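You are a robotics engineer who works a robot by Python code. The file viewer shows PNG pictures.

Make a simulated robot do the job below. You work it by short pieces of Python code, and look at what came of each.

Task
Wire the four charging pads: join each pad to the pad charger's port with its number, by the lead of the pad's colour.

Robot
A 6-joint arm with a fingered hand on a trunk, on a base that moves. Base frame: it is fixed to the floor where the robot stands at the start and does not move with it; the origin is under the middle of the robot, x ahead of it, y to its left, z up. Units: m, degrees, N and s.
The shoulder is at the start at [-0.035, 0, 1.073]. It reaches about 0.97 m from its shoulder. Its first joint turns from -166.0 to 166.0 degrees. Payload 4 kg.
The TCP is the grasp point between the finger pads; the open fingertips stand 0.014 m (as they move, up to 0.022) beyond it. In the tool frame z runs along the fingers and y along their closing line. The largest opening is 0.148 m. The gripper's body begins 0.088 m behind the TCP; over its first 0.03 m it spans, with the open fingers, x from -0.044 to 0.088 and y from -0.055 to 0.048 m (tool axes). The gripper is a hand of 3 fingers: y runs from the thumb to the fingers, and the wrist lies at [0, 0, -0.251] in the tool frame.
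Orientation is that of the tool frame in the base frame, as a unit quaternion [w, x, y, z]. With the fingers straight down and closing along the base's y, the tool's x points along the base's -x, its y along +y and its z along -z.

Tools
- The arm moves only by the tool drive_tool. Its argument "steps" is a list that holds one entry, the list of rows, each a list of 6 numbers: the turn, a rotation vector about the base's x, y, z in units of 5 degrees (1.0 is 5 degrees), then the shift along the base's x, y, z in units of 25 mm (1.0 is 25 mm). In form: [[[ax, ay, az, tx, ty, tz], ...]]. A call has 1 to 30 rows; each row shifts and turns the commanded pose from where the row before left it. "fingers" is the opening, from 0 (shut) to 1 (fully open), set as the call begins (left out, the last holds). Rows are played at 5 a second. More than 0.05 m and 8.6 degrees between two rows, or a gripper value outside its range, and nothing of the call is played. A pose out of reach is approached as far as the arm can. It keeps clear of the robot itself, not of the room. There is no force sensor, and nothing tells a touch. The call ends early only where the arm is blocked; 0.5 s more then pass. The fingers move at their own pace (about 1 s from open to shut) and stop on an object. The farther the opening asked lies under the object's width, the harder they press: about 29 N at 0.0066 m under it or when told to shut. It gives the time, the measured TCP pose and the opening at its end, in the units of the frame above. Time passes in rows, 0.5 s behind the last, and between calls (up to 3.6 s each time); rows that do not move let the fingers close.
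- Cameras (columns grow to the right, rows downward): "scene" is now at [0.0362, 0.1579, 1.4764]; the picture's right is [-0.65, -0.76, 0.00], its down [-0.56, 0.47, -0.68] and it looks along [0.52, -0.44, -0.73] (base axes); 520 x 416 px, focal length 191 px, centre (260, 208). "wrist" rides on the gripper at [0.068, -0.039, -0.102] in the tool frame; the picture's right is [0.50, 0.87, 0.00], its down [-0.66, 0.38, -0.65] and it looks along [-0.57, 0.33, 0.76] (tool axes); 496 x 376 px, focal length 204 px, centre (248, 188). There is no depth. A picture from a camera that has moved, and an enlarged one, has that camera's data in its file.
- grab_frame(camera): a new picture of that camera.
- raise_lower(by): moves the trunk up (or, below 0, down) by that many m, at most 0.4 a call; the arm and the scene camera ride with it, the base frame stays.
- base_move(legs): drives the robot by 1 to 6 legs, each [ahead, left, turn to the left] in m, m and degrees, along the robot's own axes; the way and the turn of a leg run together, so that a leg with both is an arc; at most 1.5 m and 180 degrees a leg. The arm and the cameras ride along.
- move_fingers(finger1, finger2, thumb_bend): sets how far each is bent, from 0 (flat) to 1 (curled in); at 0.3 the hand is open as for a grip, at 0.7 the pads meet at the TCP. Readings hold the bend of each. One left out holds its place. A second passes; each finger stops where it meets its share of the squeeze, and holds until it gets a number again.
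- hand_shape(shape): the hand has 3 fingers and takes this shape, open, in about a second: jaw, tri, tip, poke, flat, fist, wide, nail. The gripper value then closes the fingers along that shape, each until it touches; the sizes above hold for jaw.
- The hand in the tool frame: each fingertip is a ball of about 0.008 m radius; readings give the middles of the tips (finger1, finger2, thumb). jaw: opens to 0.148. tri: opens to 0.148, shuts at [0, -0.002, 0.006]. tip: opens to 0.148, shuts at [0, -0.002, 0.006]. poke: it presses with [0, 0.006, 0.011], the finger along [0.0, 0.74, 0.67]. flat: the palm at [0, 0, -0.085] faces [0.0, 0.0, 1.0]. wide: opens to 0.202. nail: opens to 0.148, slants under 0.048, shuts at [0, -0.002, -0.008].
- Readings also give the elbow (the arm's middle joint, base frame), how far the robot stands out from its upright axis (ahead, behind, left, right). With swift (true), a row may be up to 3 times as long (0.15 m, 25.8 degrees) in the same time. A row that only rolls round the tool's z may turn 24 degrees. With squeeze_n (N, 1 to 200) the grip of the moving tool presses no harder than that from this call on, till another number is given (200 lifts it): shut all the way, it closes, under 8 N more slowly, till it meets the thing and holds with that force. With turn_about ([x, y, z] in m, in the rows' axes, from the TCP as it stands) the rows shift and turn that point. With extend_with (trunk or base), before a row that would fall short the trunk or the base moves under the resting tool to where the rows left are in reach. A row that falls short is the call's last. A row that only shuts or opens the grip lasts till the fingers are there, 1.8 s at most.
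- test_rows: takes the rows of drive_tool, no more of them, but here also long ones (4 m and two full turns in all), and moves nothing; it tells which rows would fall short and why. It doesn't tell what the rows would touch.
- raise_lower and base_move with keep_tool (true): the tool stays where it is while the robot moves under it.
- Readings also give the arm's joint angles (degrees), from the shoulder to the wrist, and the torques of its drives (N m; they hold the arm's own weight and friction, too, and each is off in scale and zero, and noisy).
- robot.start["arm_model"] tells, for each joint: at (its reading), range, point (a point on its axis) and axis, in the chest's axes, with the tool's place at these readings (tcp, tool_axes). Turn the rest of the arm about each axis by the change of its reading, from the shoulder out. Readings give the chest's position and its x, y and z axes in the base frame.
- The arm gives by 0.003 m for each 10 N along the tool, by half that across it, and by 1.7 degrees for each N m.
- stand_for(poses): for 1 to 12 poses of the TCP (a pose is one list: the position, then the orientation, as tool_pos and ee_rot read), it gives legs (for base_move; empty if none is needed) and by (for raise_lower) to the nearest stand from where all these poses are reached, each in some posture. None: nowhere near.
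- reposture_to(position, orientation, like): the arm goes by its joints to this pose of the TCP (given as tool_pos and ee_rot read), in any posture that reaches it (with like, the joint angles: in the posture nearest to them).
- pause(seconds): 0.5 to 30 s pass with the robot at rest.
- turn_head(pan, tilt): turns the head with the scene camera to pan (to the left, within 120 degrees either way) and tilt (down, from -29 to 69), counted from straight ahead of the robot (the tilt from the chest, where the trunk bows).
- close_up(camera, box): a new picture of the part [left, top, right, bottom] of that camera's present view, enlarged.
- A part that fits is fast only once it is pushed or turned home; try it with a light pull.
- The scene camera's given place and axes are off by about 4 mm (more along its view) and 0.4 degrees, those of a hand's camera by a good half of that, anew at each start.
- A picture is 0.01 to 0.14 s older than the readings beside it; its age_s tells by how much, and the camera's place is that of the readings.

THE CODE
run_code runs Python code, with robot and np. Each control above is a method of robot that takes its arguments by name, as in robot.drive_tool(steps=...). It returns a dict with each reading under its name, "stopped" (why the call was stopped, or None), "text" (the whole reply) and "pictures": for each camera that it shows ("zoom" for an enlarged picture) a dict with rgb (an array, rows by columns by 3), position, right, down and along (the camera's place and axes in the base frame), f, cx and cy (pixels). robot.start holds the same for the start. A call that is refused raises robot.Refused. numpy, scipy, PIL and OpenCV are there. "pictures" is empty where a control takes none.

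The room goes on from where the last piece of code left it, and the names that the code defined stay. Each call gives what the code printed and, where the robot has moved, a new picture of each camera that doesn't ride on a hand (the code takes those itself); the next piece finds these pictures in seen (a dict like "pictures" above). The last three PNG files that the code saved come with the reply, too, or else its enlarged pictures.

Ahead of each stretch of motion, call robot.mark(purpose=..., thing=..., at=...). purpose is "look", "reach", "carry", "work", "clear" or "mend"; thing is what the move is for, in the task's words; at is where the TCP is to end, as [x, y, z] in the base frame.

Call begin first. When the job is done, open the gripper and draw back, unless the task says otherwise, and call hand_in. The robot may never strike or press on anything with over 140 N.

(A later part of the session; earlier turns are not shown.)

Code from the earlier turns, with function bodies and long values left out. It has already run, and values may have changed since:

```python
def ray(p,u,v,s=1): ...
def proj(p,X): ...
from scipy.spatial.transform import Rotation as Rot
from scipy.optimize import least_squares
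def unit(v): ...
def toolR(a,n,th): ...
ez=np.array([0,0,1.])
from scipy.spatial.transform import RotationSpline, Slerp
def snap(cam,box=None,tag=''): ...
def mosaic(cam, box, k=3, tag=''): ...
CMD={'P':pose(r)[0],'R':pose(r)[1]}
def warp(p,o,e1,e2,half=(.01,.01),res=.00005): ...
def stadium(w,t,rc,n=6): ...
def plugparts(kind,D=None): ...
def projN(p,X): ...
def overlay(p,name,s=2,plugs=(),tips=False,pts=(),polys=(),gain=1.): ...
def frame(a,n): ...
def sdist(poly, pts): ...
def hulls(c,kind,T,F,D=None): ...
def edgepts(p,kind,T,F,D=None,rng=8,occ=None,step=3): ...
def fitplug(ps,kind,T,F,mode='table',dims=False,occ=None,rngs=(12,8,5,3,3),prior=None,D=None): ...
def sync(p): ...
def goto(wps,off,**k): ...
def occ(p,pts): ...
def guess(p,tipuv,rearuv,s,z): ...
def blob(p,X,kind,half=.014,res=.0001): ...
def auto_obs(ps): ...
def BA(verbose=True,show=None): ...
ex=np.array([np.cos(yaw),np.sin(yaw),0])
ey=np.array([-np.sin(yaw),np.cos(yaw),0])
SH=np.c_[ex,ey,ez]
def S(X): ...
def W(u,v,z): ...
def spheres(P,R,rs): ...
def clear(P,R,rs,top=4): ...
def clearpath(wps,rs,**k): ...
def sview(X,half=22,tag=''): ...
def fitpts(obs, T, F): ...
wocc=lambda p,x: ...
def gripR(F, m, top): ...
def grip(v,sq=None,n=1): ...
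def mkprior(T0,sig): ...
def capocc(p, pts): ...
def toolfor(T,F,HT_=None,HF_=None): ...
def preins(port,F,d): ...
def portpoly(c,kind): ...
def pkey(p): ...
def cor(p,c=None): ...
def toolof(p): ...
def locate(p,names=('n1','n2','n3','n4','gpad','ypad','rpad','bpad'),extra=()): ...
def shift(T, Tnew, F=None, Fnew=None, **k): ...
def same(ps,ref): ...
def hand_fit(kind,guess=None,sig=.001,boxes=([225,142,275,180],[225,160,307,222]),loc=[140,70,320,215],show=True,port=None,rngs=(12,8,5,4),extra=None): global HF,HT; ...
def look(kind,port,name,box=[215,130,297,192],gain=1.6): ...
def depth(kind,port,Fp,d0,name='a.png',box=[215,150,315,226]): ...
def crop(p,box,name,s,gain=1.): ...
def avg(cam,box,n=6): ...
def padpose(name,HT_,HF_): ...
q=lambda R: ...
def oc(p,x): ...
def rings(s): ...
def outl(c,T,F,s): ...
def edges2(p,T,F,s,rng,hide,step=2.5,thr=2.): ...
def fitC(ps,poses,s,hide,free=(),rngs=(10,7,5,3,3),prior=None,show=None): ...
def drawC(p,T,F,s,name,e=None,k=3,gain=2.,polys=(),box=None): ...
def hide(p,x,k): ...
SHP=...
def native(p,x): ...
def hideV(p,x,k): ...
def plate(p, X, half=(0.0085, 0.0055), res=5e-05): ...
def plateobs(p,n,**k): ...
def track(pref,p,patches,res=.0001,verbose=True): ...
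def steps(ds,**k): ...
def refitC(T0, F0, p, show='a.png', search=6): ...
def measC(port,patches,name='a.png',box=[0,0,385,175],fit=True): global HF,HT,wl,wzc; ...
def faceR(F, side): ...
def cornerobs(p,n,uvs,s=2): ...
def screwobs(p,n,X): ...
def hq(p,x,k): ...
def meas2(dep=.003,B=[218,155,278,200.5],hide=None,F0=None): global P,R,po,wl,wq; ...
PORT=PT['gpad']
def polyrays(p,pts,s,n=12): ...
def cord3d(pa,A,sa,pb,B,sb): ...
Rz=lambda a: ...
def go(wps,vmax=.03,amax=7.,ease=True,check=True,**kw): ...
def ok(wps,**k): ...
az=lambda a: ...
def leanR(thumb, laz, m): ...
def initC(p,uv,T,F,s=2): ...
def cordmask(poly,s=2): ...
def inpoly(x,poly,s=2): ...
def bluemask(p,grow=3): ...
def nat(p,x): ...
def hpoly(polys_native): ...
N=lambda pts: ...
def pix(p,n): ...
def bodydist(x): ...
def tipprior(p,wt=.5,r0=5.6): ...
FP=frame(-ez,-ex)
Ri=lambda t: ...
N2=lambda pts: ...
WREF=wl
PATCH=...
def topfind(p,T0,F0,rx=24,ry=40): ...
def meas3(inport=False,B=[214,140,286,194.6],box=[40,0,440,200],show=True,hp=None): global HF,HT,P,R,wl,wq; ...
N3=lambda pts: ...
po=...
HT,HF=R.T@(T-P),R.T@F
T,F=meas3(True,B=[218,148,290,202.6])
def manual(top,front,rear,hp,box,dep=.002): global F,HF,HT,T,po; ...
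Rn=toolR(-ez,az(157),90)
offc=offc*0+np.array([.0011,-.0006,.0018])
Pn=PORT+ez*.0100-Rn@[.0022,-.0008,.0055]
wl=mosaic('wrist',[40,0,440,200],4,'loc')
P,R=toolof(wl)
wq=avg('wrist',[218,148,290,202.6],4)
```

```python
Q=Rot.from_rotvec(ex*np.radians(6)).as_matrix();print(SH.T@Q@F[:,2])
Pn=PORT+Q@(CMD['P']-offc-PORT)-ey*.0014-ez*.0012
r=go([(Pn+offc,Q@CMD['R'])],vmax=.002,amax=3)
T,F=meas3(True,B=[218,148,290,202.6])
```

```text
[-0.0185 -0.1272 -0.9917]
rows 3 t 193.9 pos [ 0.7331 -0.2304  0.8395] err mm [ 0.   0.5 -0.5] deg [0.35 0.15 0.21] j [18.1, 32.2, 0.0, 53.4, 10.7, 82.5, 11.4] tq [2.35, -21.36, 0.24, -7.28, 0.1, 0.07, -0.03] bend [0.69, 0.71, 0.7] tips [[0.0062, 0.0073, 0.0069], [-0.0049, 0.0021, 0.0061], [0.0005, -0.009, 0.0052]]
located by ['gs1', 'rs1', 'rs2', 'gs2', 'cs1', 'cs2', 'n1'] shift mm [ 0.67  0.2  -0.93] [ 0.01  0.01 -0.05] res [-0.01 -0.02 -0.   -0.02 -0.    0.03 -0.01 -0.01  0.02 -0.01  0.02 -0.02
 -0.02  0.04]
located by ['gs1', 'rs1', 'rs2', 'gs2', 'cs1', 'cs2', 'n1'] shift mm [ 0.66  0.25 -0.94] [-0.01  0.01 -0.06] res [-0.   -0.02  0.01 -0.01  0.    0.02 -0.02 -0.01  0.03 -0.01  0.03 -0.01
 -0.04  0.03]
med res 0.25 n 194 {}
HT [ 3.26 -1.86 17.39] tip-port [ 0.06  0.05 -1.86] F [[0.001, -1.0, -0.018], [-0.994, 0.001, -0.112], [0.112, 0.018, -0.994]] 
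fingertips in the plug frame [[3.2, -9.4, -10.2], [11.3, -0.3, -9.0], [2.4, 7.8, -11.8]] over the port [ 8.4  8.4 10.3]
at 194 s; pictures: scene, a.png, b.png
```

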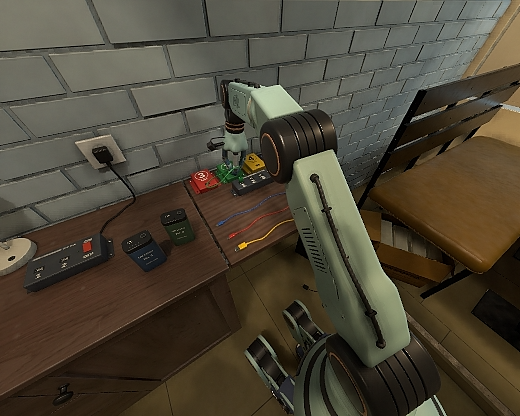

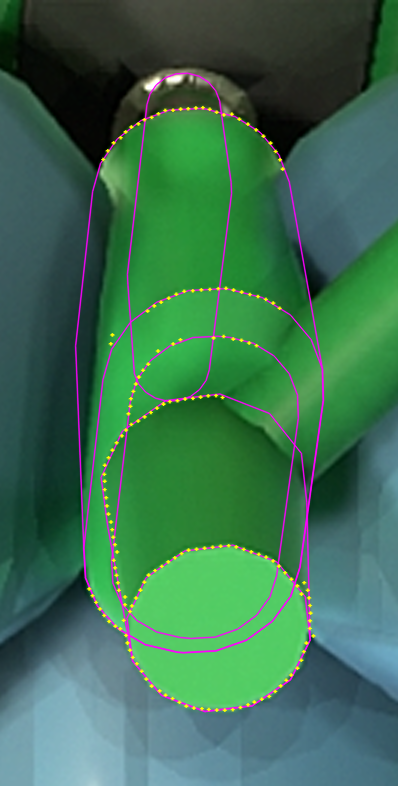

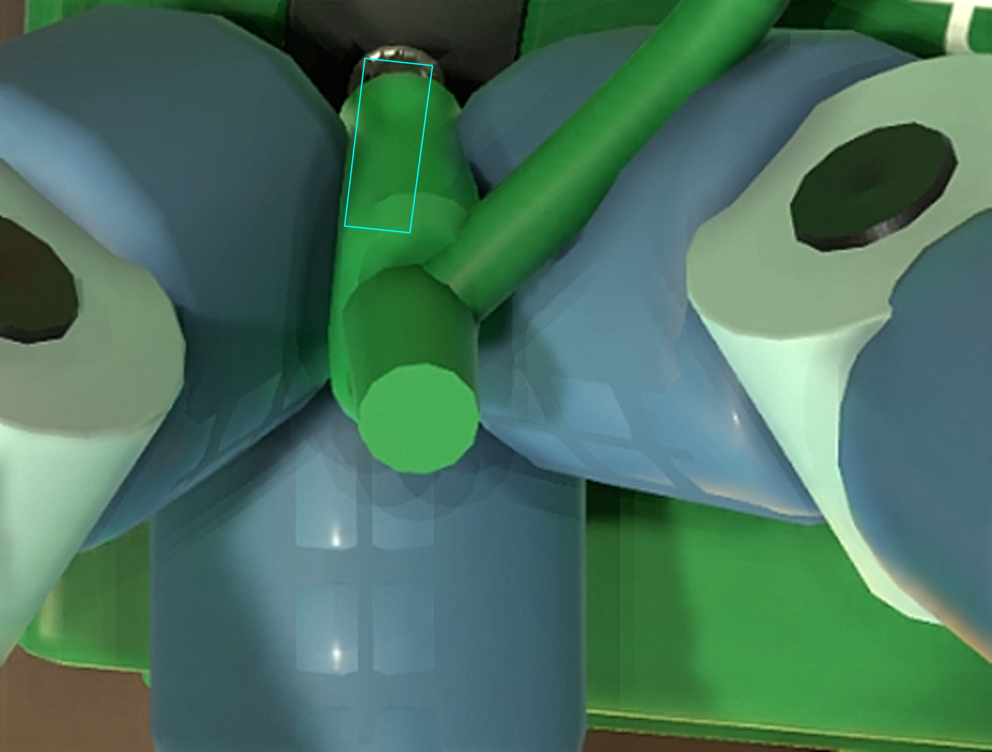

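```python
offc=CMD['P']-P;print(offc*1000)
axis=lambda z:T-F[:,2]*(PORT[2]+z-T[2])/(-F[2,2])
R0=CMD['R'];Rs=toolR(-ez,az(130),90);sl=Slerp([0,1],Rot.from_matrix([R0,Rs]));Ri=lambda t:sl(t).as_matrix()
tcp=lambda z,R_:axis(z)-R_@[0,0,.006]+offc
r=go([(tcp(.0105,R0),R0),(tcp(.013,Ri(.7)),Ri(.7)),(tcp(.018,Rs),Rs),(tcp(.0255,Rs),Rs)],vmax=.004,amax=7,fingers=.085)
wl=mosaic('wrist',[40,0,470,200],4,'loc');track(WREF,wl,PATCH);P,R=toolof(wl)
wq=avg('wrist',[212,140,284,194.6],4);same([wq],wl);overlay(wq,'b.png',2,[('C',T,F)],gain=1.7,polys=[portpoly(PORT,'C')])
print('tips now',[S(P+R@t-PORT).round(4)*1000 for t in wl['tips']])
overlay(wl,'a.png',.55,gain=1.3)
```

```text
[ 0.4525 -0.2926  0.7565]
rows 8 t 195.8 pos [ 0.7322 -0.2222  0.8567] err mm [-2.   0.   0.3] deg [0.19 0.17 0.07] j [14.7, 30.8, 0.0, 52.6, 3.6, 83.3, 42.8] tq [1.4, -20.8, 0.14, -7.78, 0.05, -0.03, -0.06] bend [0.67, 0.67, 0.66] tips [[0.0121, 0.0072, 0.0059], [-0.0124, 0.0071, 0.0063], [-0.0001, -0.0149, 0.0068]]
located by ['gs1', 'rs1', 'gs2', 'cs1', 'cs2'] shift mm [-0.09 -0.42  0.98] [-0.    0.03  0.  ] res [-0.   -0.04  0.02  0.01 -0.    0.    0.    0.01 -0.02  0.02]
located by ['gs1', 'rs1', 'gs2', 'cs1', 'cs2'] shift mm [-0.09 -0.42  0.99] [-0.    0.03  0.  ] res [-0.   -0.02  0.02  0.01 -0.01 -0.01  0.   -0.   -0.02  0.01]
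[('gs1', 0.88), ('rs1', 0.9), ('gs2', 0.93), ('cs1', 0.85), ('cs2', 0.83), ('n1', 0.12, 'no')]
tips now [array([13.3,  4.5, 25.2]), array([ -5.5, -11.2,  24.8]), array([-10.3,  13.6,  24.4])]
at 196 s; pictures: scene, b.png, a.png
```

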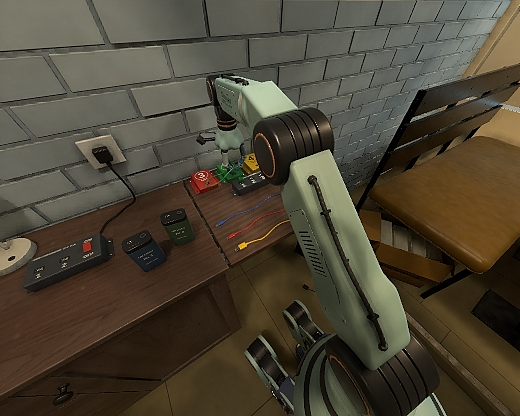

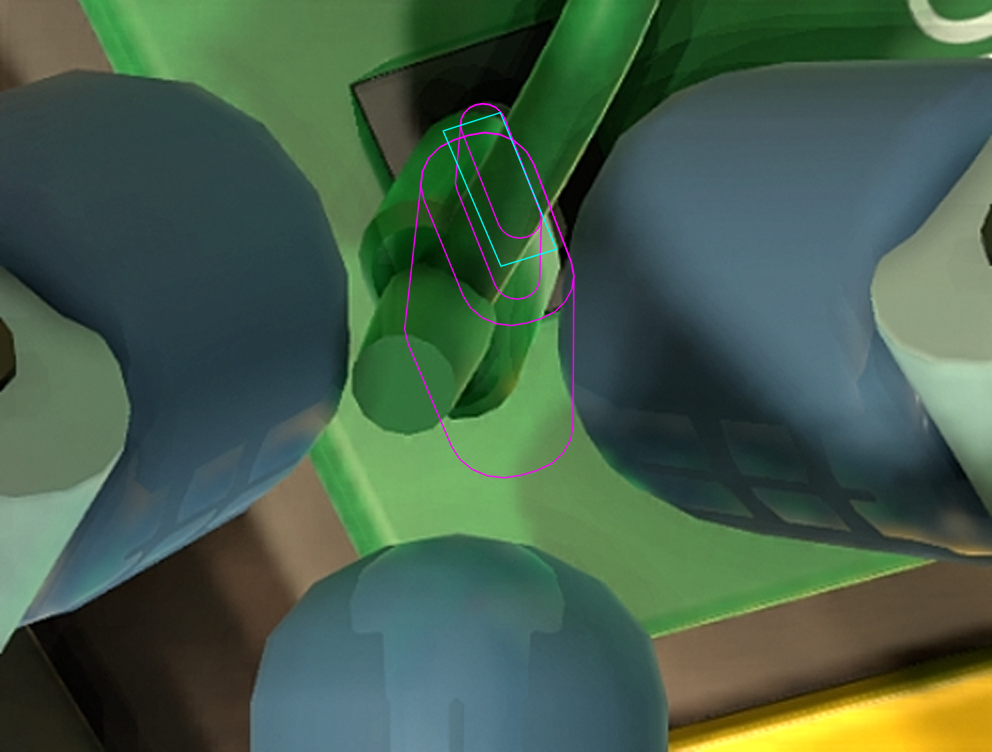

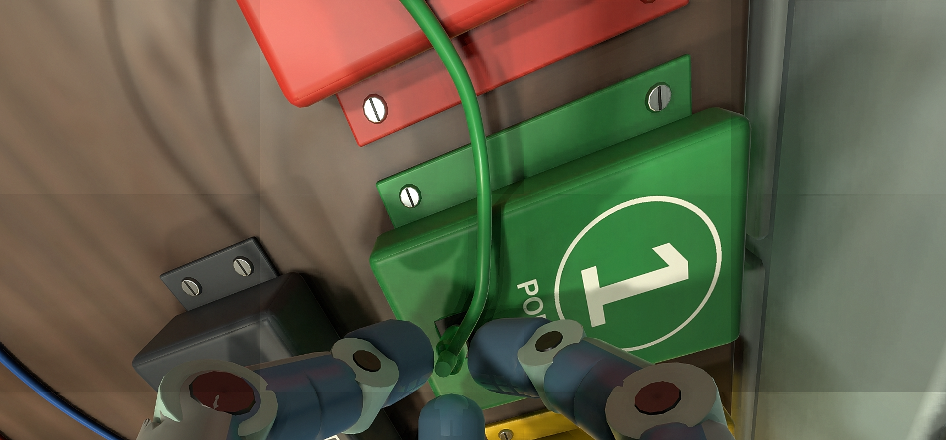

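```python
o,d=ray(cor(wq),404,384,2);T0=PORT-ez*.002-ey*.0004;ts=np.linspace(.09,.135,900);X=o+ts[:,None]*d;e_=np.linalg.norm(X-T0,axis=1)-.0327;i=np.where((e_[:-1]>0)&(e_[1:]<=0))[0][0];F0=frame(T0-X[i],-ex);print(SH.T@F0[:,2])
(po,),_=fitC([wq],[(T0,F0)],SHP,lambda p,x,k:(k=='metal')|inpoly(x,[(432,262),(470,150),(560,0),(680,0),(560,220),(500,310)]),rngs=(6,4,3),show=['a.png'],prior=lambda i,T,F:np.tile((T-T0)/.0007,4))
T,F=po;print(S(T-PORT)*1000,(SH.T@F).round(3),'rear centre',S(T-F[:,2]*.0235-PORT)*1000,[(F.T@(P+R@t-T)*1000).round(1).tolist() for t in wl['tips']])
```

```text
[ 0.0347 -0.2866 -0.9574]
med res 0.26 n 262 {}
[ 0.3396 -0.1663 -2.0172] [[-0.014 -0.999  0.046]
 [-0.961  0.001 -0.278]
 [ 0.278 -0.048 -0.959]] rear centre [-0.7313  6.3668 20.531 ] [[2.9, -14.2, -26.8], [18.1, 4.6, -23.0], [-5.7, 9.4, -29.7]]
at 196 s; pictures: a.png
```

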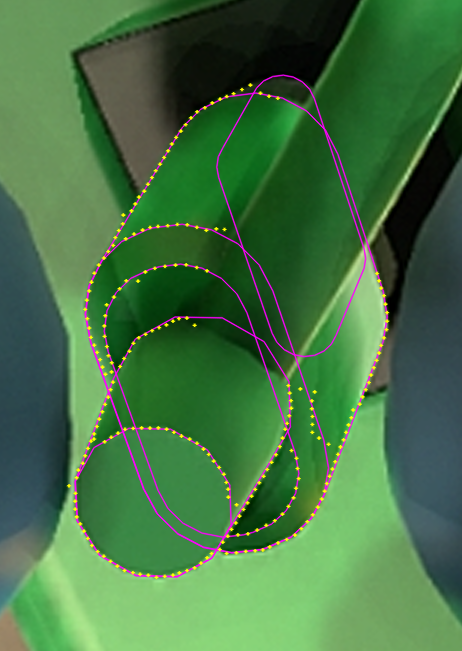

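```python
offc=CMD['P']-P;print(offc*1000)
a_=unit(F[:,2]-ex*(F[:,2]@ex)*.5);Rs=toolR(a_,az(123),90);C=T-F[:,2]*.0259
r=go([(C-Rs@[0,0,.006]+offc,Rs)],vmax=.004,amax=5)
steps([[0,0,0]]*3,fingers=0,squeeze_n=5)
wl=mosaic('wrist',[40,0,470,200],4,'loc');track(WREF,wl,PATCH,verbose=False);P,R=toolof(wl)
wq=avg('wrist',[218,150,278,195.5],4);same([wq],wl);overlay(wq,'b.png',2,[('C',T,F)],gain=2.,polys=[portpoly(PORT,'C')])
print([(F.T@(P+R@t-T)*1000).round(1).tolist() for t in wl['tips']],'relief top expected',proj(cor(wq),T-F[:,2]*.0327)*2)
s=snap('scene');u=proj(cor(s),PORT+ez*.015);sz=avg('scene',[u[0]-14,u[1]-11.2,u[0]+14,u[1]+11.2],4);overlay(sz,'c.png',2,[('C',T,F)],gain=1.6)
```

```text
[1.6779 0.4755 1.1209]
rows 5 t 197.3 pos [ 0.7335 -0.215   0.8536] err mm [-1.2  0.7 -0.3] deg [ 0.16  0.01 -0.05] j [6.8, 28.4, 0.0, 58.3, -14.6, 78.7, 59.9] tq [0.86, -21.05, 0.27, -6.96, -0.3, -0.27, 0.04] bend [0.67, 0.67, 0.66] tips [[0.0121, 0.0072, 0.0059], [-0.0124, 0.0071, 0.0063], [-0.0001, -0.0149, 0.0068]]
None t 198.7 [0.7343, -0.2147, 0.8549] tq [1.26, -19.4, -0.13, -6.56, -0.08, -0.21, -0.04] tips [[0.0063, 0.0021, 0.0062], [-0.0076, 0.0026, 0.0063], [-0.0005, -0.0079, 0.0054]]
located by ['gs1', 'rs1', 'gs2', 'cs1', 'cs2'] shift mm [ 0.56 -0.5   0.06] [-0.02 -0.02 -0.04] res [-0.01 -0.02 -0.03 -0.05  0.01  0.04  0.04  0.02 -0.01  0.  ]
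located by ['gs1', 'rs1', 'gs2', 'cs1', 'cs2'] shift mm [ 0.56 -0.5   0.06] [-0.02 -0.02 -0.04] res [-0.   -0.01 -0.03 -0.05  0.01  0.04  0.03  0.02 -0.01 -0.  ]
[[-1.8, -6.4, -27.5], [6.6, 4.8, -27.7], [-6.1, 4.9, -28.6]] relief top expected [460.6297 440.3992]
at 199 s; pictures: scene, b.png, c.png
```

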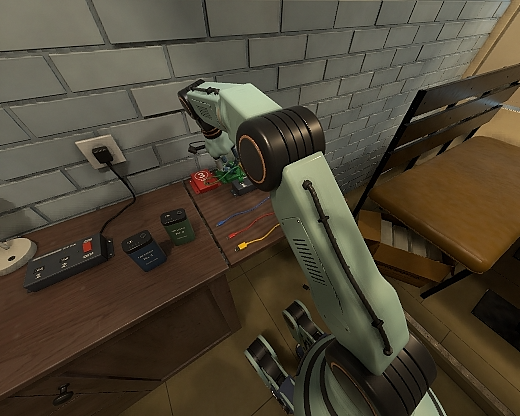

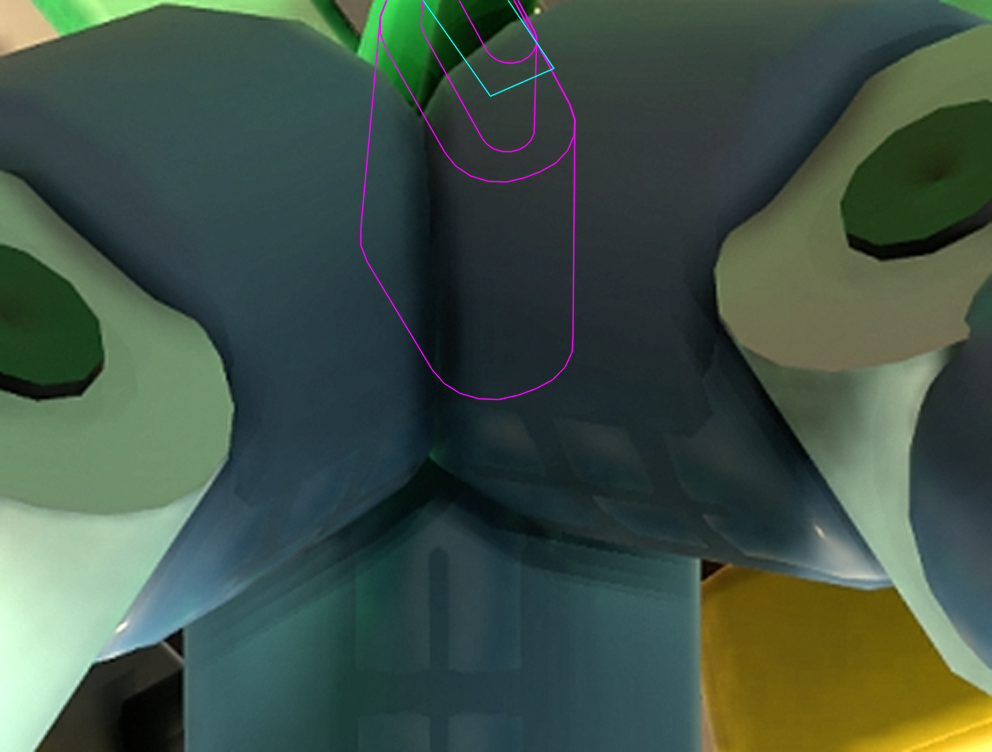

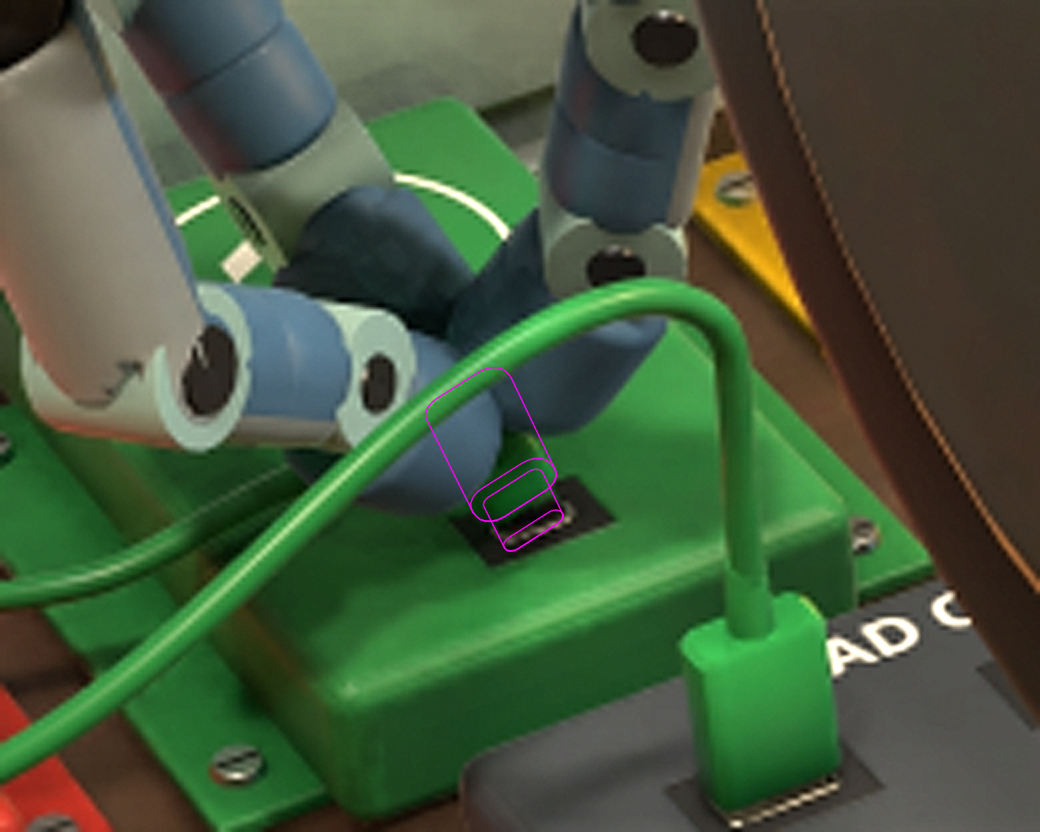

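```python
Q=Rot.align_vectors([-ez],[F[:,2]])[0].as_matrix();c0=PORT-ez*.002
Pn=c0+Q@(CMD['P']-offc-c0)-ez*.002
r=go([(Pn+offc,Q@CMD['R'])],vmax=.003,amax=3)
def lookC(dep,tag=''):
    global wl,wq,P,R,sz
    wl=mosaic('wrist',[40,0,470,200],4,'loc');track(WREF,wl,PATCH,verbose=False);P,R=toolof(wl)
    u0=proj(cor(wl),PORT+ez*.004)/4+[40,0];wq=avg('wrist',[u0[0]-20,u0[1]-15,u0[0]+20,u0[1]+15.3],4);same([wq],wl);drawfull(wq,PORT-ez*dep,FP,'b.png')
    print('tips',[(S(P+R@t-PORT)*1000).round(1).tolist() for t in wl['tips']],'centre',(S(P+R@wl['tips'].mean(0)-PORT)*1000).round(1))
    s=snap('scene');u=proj(cor(s),PORT+ez*.008);sz=avg('scene',[u[0]-8,u[1]-6.4,u[0]+8,u[1]+6.4],6);drawfull(sz,PORT-ez*dep,FP,'c.png')
def drawfull(p,T,F,name,gain=2.):
    g=rings(SHP);overlay(p,name,2,gain=gain,polys=[portpoly(PORT,'C'),T+g['b0']@F.T,T+g['b1']@F.T])
lookC(.003)
```

```text
rows 7 t 200.4 pos [ 0.7335 -0.2243  0.8564] err mm [-1.4  0.4  3.3] deg [ 0.02 -0.07  0.2 ] j [14.7, 32.1, 0.0, 50.2, 3.4, 85.4, 48.7] tq [2.7, -17.25, 0.08, -5.82, -0.09, -0.34, -0.07] bend [0.71, 0.7, 0.69] tips [[0.0063, 0.0021, 0.0062], [-0.0076, 0.0026, 0.0063], [-0.0001, -0.0081, 0.006]]
located by ['gs1', 'rs1', 'gs2', 'cs1', 'cs2'] shift mm [ 0.04 -1.24  0.65] [-0.01  0.03 -0.09] res [-0.01 -0.05  0.03  0.01  0.    0.03  0.01  0.   -0.03  0.01]
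located by ['gs1', 'rs1', 'gs2', 'cs1', 'cs2'] shift mm [ 0.03 -1.25  0.67] [-0.02  0.02 -0.1 ] res [-0.01 -0.03  0.03 -0.    0.    0.03  0.01 -0.   -0.03  0.  ]
tips [[6.3, 2.6, 24.9], [-4.9, -5.7, 25.1], [-4.8, 7.4, 25.4]] centre [-1.1  1.5 25.1]
at 200 s; pictures: scene, b.png, c.png
```

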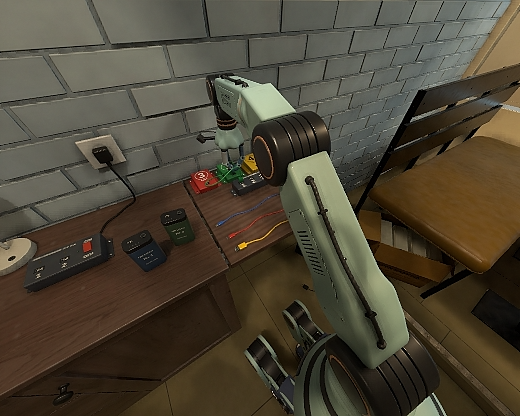

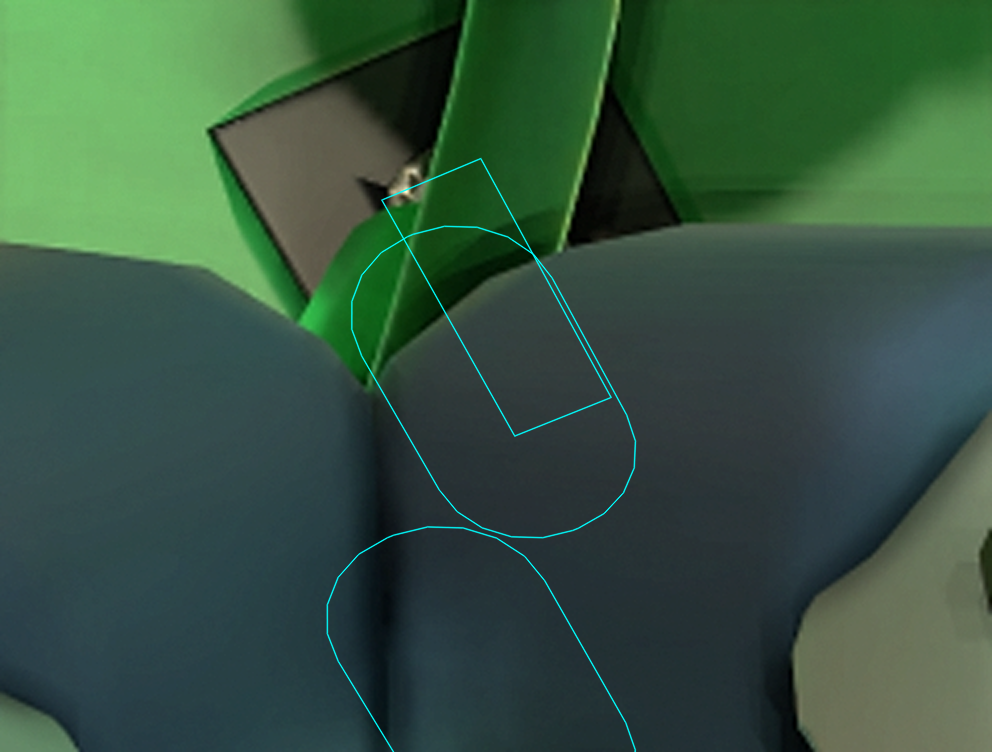

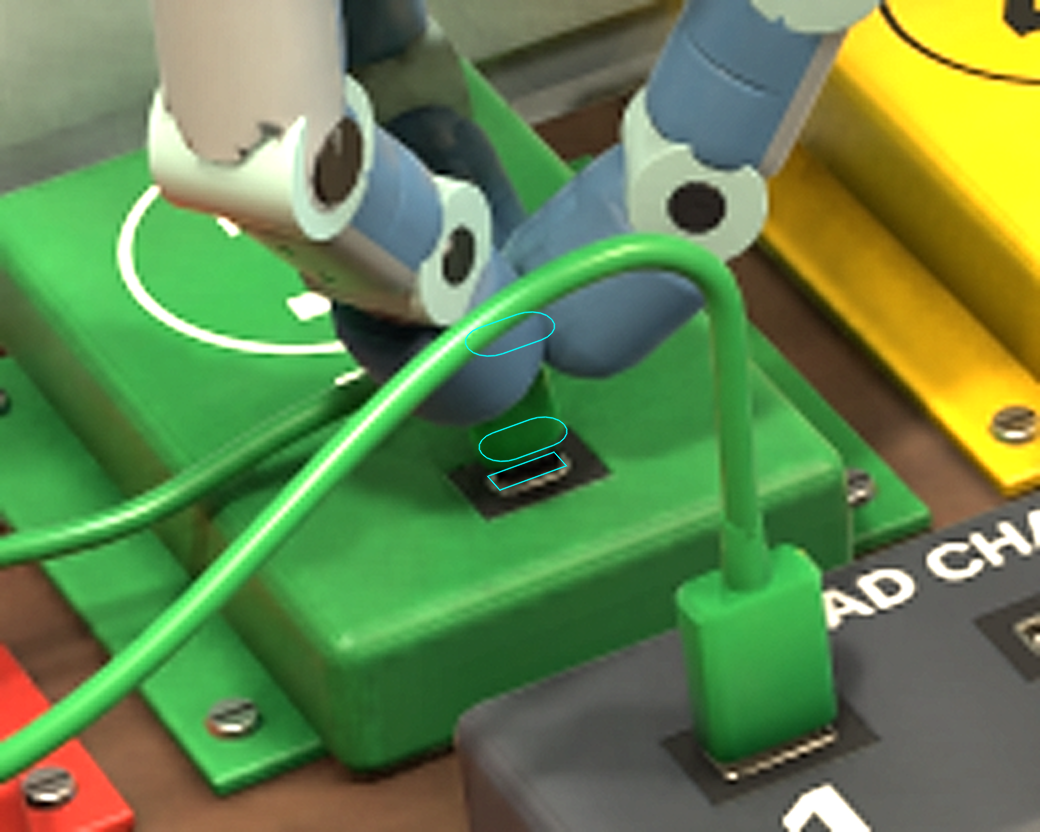

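```python
steps([-ey*.001,-ey*.0009,-ez*.0017,-ez*.0017,-ez*.0016],fingers=0,squeeze_n=8)
lookC(.003)
```

```text
None t 201.6 [0.7332, -0.2259, 0.8542] tq [2.69, -14.42, 0.27, -3.63, -0.27, -0.77, -0.06] tips [[0.0063, 0.0021, 0.0062], [-0.0076, 0.0026, 0.0063], [0.0002, -0.0085, 0.0052]]
located by ['gs1', 'rs1', 'gs2', 'cs1', 'cs2'] shift mm [ 0.25 -0.67 -0.62] [-0.01  0.04 -0.09] res [ 0.   -0.05  0.04 -0.01 -0.01  0.03  0.    0.   -0.03  0.02]
located by ['gs1', 'rs1', 'gs2', 'cs1', 'cs2'] shift mm [ 0.24 -0.66 -0.61] [-0.01  0.04 -0.09] res [ 0.   -0.04  0.05 -0.01 -0.01  0.02 -0.    0.   -0.03  0.01]
tips [[5.6, 0.8, 23.1], [-5.6, -7.4, 23.2], [-5.4, 6.2, 24.3]] centre [-1.8 -0.1 23.5]
at 202 s; pictures: scene, b.png, c.png
```

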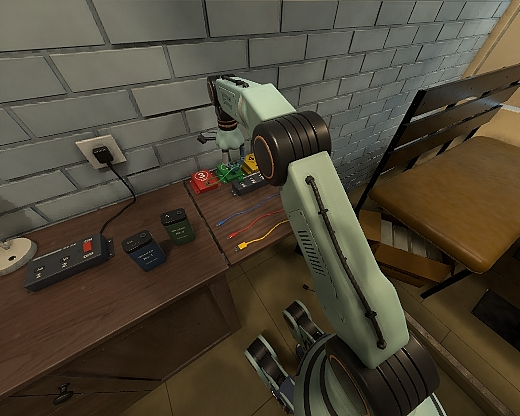

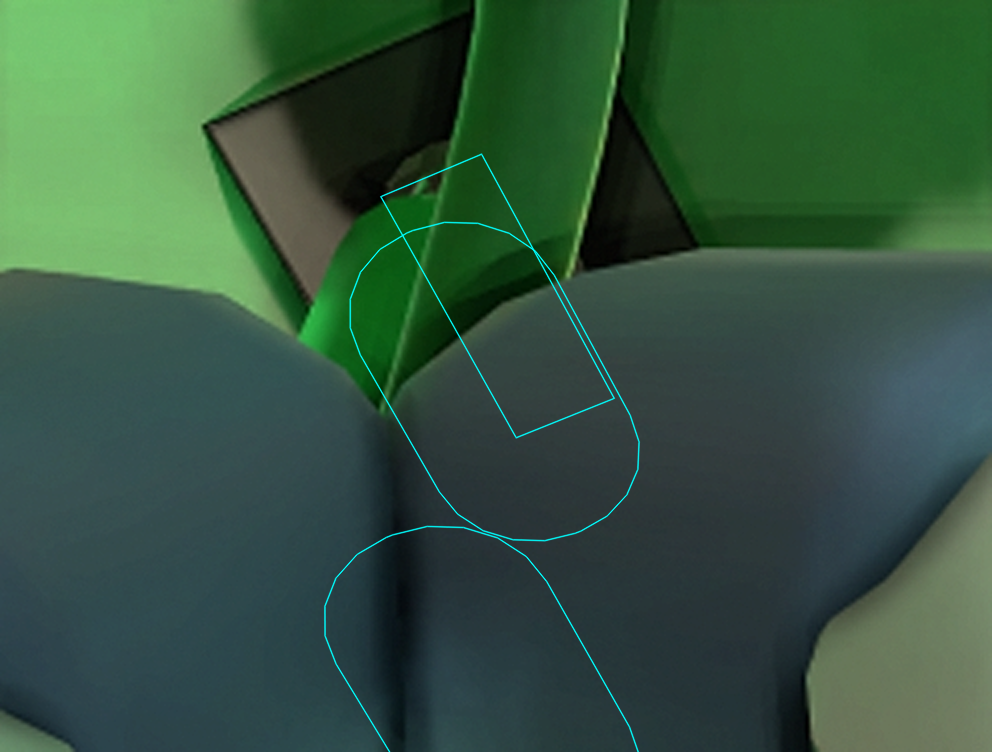

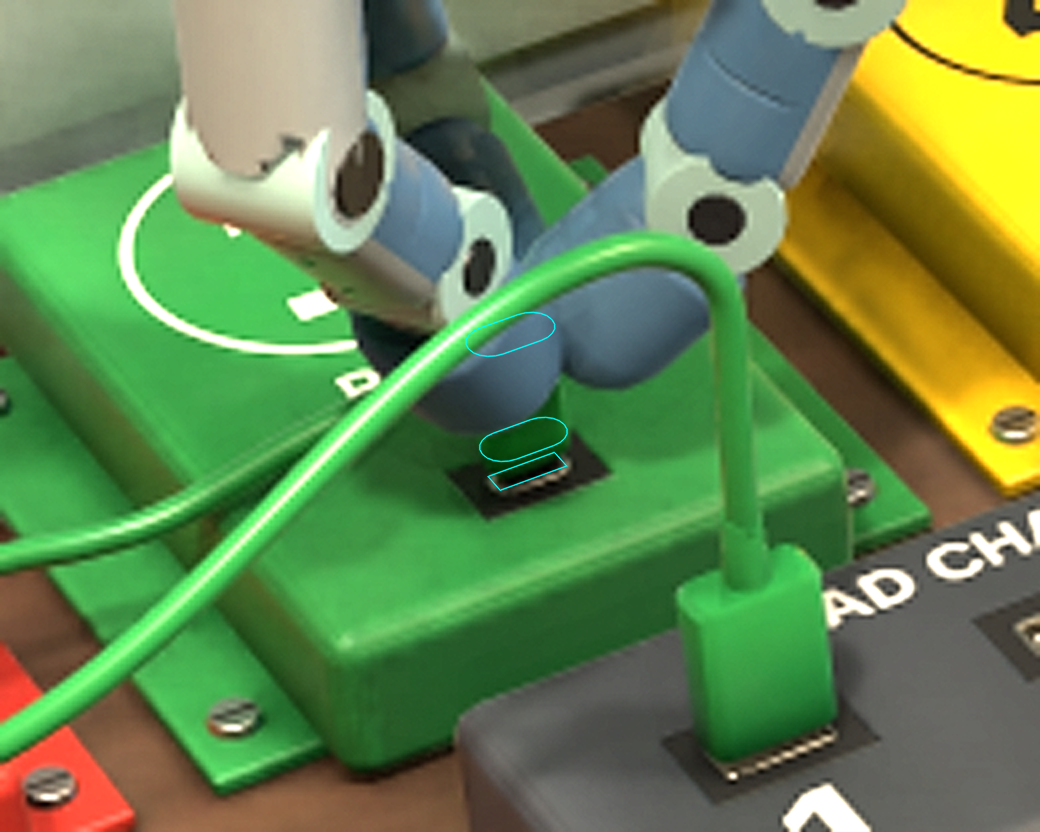

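```python
crop(wq,[120,60,280,220],'b.png',5,2.5);crop(sz,[220,170,310,260],'c.png',9,3.5)
pts=np.array([(300,340),(312,310),(330,270),(350,235),(375,210),(400,198),(430,195)])/2
def fitedge(pts,x0=(0,0,3.5)):
    def mk(x):
        a=unit(-ez+ex*x[0]*.01+ey*x[1]*.01);F=frame(a,-ex);return PORT-ez*.0015+a*(x[2]-1.5)*1e-3,F
    def f(x):
        T,F=mk(x);return np.r_[sdist(outl(cor(wq),T,F,SHP)['body'],pts),x[:2]*.08,(x[2]-x0[2])*.3]
    s_=least_squares(f,x0);print('a_u,a_v (%), depth',s_.x.round(1),s_.fun.round(1));return mk(s_.x)
T,F=fitedge(pts)
```

```text
a_u,a_v (%), depth [  2.6 -16.4   2. ] [ 1.1  0.5 -1.1 -2.  -0.2  0.8  0.1  0.2 -1.3 -0.5]
at 202 s; pictures: b.png, c.png
```

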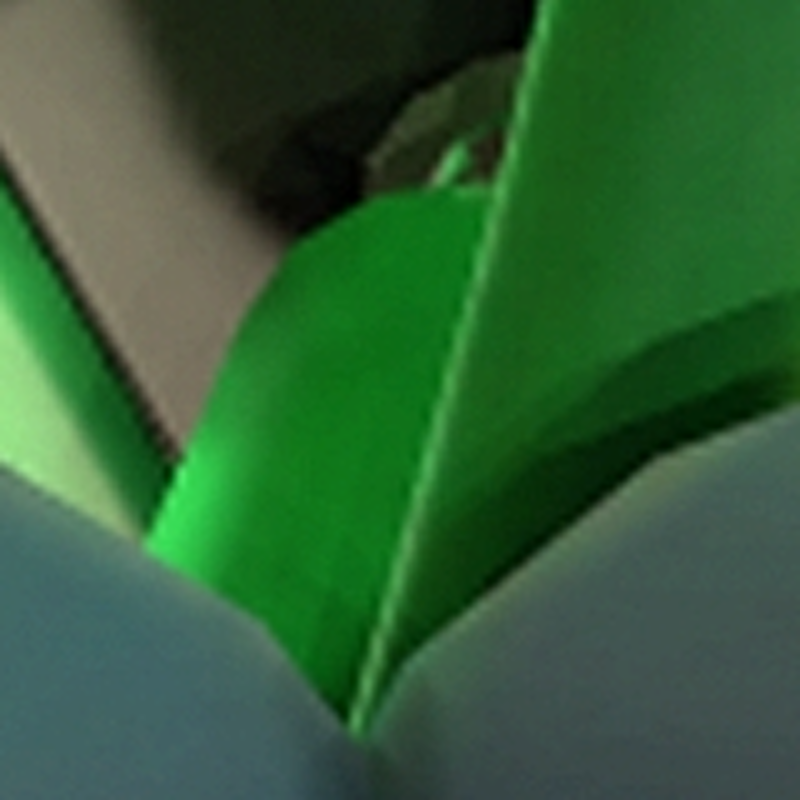

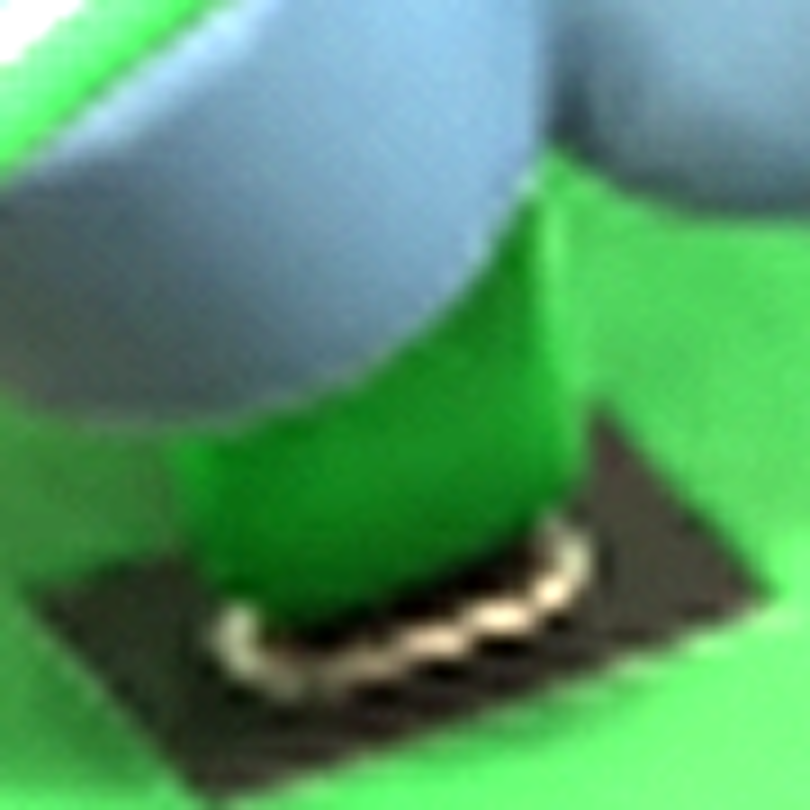

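```python
cc=lambda a:np.array(a,float)/9+[220,170]
Cw=np.array([PORT+ey*a*.00847+ex*b*.00555 for a,b in((1,1),(-1,1),(-1,-1),(1,-1))]);dS=(cc([(22,592),(600,400),(772,595),(205,805)])-projN(cor(sz),Cw));print(dS.round(1));dS=dS.mean(0)
sp=cc([(556,200),(572,330),(588,450),(168,450),(185,530),(280,624),(400,578),(530,525),(575,490)])-dS
def fitedge(pts,sp,x0=(0,0,3.5)):
    def mk(x):
        a=unit(-ez+ex*x[0]*.01+ey*x[1]*.01);F=frame(a,-ex);return PORT-ez*.0015+a*(x[2]-1.5)*1e-3+ex*x[3]*1e-3+ey*x[4]*1e-3,F
    def f(x):
        T,F=mk(x);return np.r_[sdist(outl(cor(wq),T,F,SHP)['body'],pts),sdist(outl(cor(sz),T,F,SHP)['body'],sp)*1.5,x[:2]*.02,x[3:]*5]
    s_=least_squares(f,list(x0)+[0,0]);print('a_u,a_v (%), depth, du, dv',s_.x.round(1),s_.fun.round(1));return mk(s_.x)
T,F=fitedge(pts,sp)
```

```text
[[ 0.9  0.5]
 [ 2.1  2. ]
 [-0.1  0.1]
 [ 0.3  0.2]]
a_u,a_v (%), depth, du, dv [15.6 -7.5  4.   0.3 -0.1] [ 0.2  0.6  0.1 -1.3  0.1  0.9  0.4  1.4  1.3  1.4  1.1  0.2  0.7 -1.8
 -1.   0.2  0.3 -0.2  1.5 -0.3]
at 202 s; pictures: none, as the robot has not moved
```

```python
steps([(ex*.0033-ey*.0015)/3]*3)
lookC(.005);crop(wq,[120,60,280,220],'a.png',5,2.5);crop(sz,[220,170,310,260],'c.png',9,3.5)
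```

```text
None t 202.5 [0.7355, -0.2268, 0.851] tq [2.3, -15.75, 0.18, -4.79, -0.2, -0.6, 0.02] tips [[0.0053, 0.0022, 0.0048], [-0.0056, 0.0034, 0.006], [-0.0001, -0.0076, 0.0052]]
located by ['gs1', 'rs1', 'gs2', 'cs1', 'cs2'] shift mm [ 0.25 -1.2   0.14] [-0.01  0.06 -0.07] res [ 0.   -0.03  0.06 -0.01 -0.02  0.02  0.    0.   -0.04  0.02]
located by ['gs1', 'rs1', 'gs2', 'cs1', 'cs2'] shift mm [ 0.25 -1.2   0.14] [-0.01  0.06 -0.07] res [-0.   -0.03  0.06 -0.01 -0.02  0.02  0.    0.   -0.04  0.03]
tips [[7.9, -1.4, 22.0], [-0.5, -8.6, 20.9], [-2.1, 3.6, 21.8]] centre [ 1.8 -2.1 21.6]
at 203 s; pictures: scene, b.png, a.png, c.png
```

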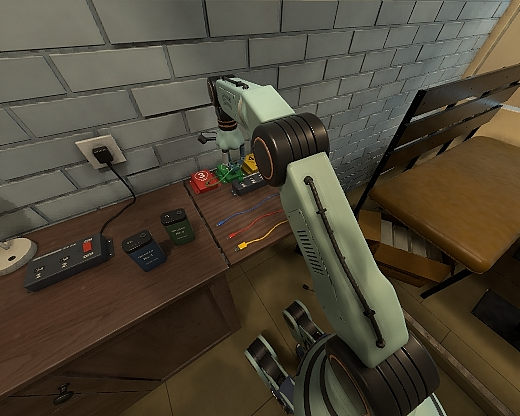

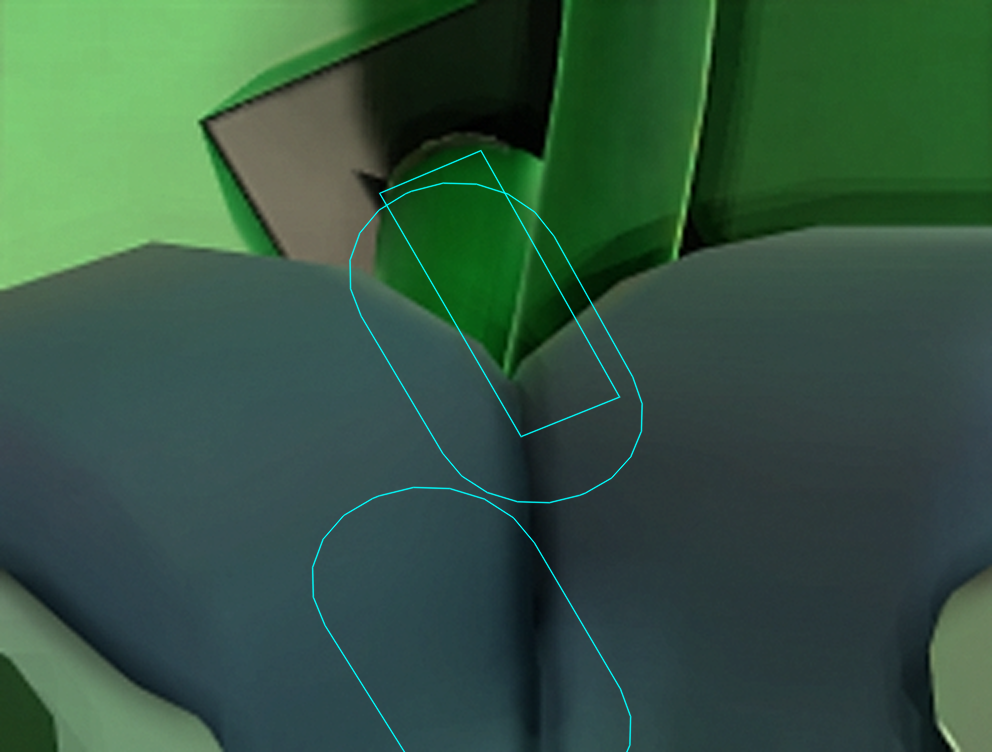

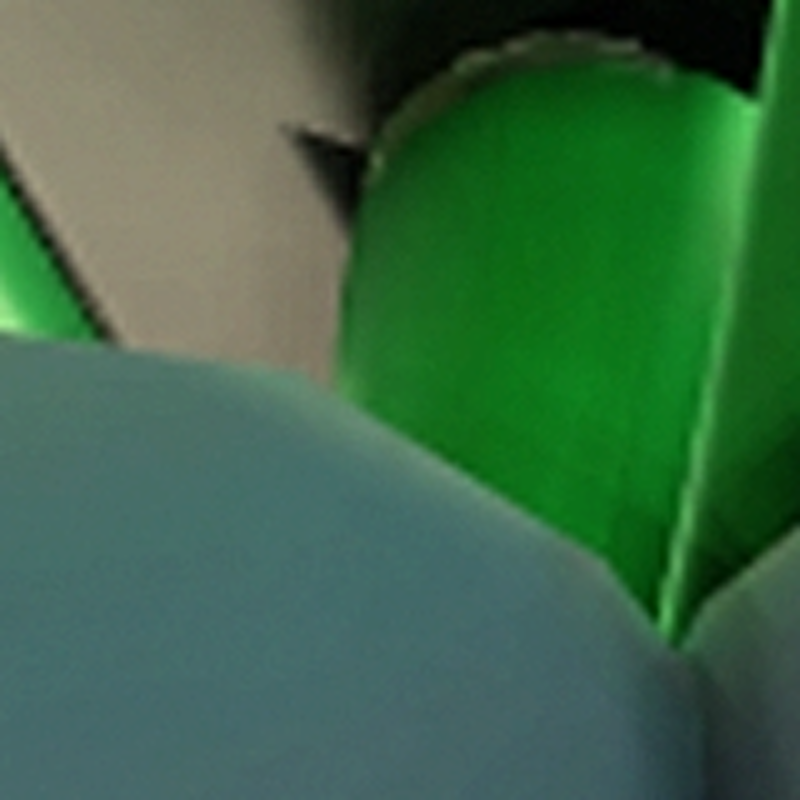

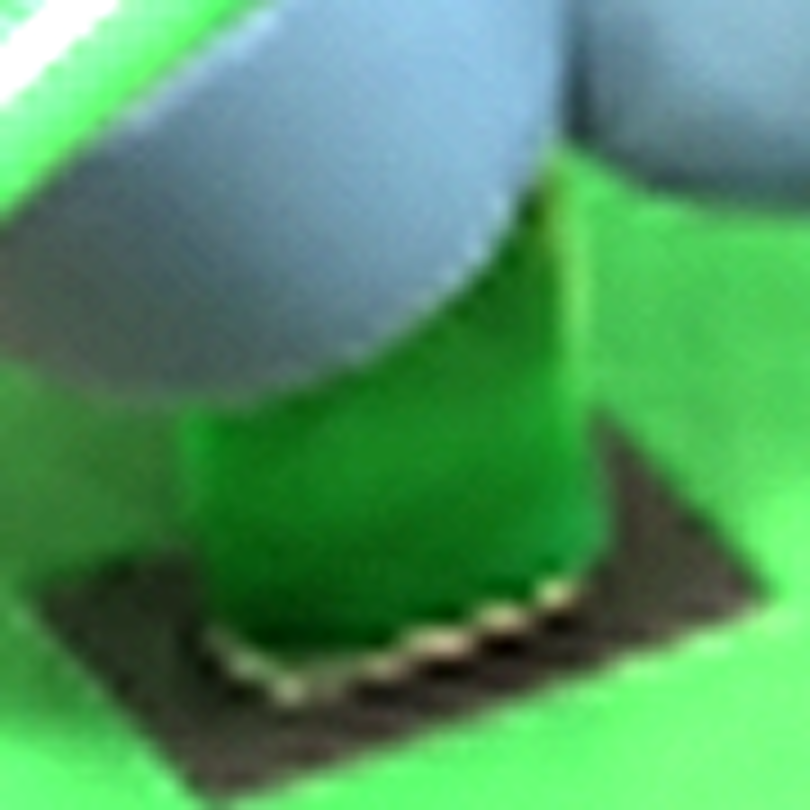

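```python
cw=lambda a:np.array(a,float)/5+[120,60]
T,F=fitedge(cw([(336,385),(345,270),(372,190),(420,122),(490,78),(580,62),(680,72),(750,105)]),cc([(578,200),(596,400),(608,520),(186,430),(205,590),(290,655),(420,622),(560,578)])-dS,x0=(0,0,6.5))
steps([-ez*.002,-ez*.002])
lookC(.0068);crop(wq,[120,50,280,210],'a.png',5,2.5);crop(sz,[220,170,310,260],'c.png',9,3.5)
```

```text
a_u,a_v (%), depth, du, dv [-3.4  6.2  7.3  0.5 -0.1] [ 0.6 -1.2 -0.9  1.4  2.   0.7  0.2 -0.9  1.4  2.2  2.9 -0.1 -1.1 -1.1
 -2.4 -1.7 -0.1  0.1  2.3 -0.7]
None t 203.1 [0.7354, -0.2275, 0.8515] tq [0.72, -12.15, 0.02, -2.23, 0.0, -0.86, 0.03] tips [[0.0053, 0.0022, 0.0048], [-0.0056, 0.0034, 0.006], [-0.0001, -0.0076, 0.0052]]
located by ['gs1', 'rs1', 'gs2', 'cs1', 'cs2'] shift mm [-1.13 -0.19 -0.34] [-0.    0.03 -0.05] res [-0.02 -0.04  0.03  0.01 -0.    0.02  0.01 -0.   -0.02  0.01]
located by ['gs1', 'rs1', 'gs2', 'cs1', 'cs2'] shift mm [-1.13 -0.19 -0.34] [-0.    0.03 -0.05] res [-0.02 -0.03  0.03  0.   -0.    0.02  0.   -0.   -0.02  0.01]
tips [[8.0, -1.1, 21.4], [-0.4, -8.3, 20.3], [-2.0, 3.9, 21.2]] centre [ 1.9 -1.8 21. ]
at 203 s; pictures: scene, b.png, a.png, c.png
```

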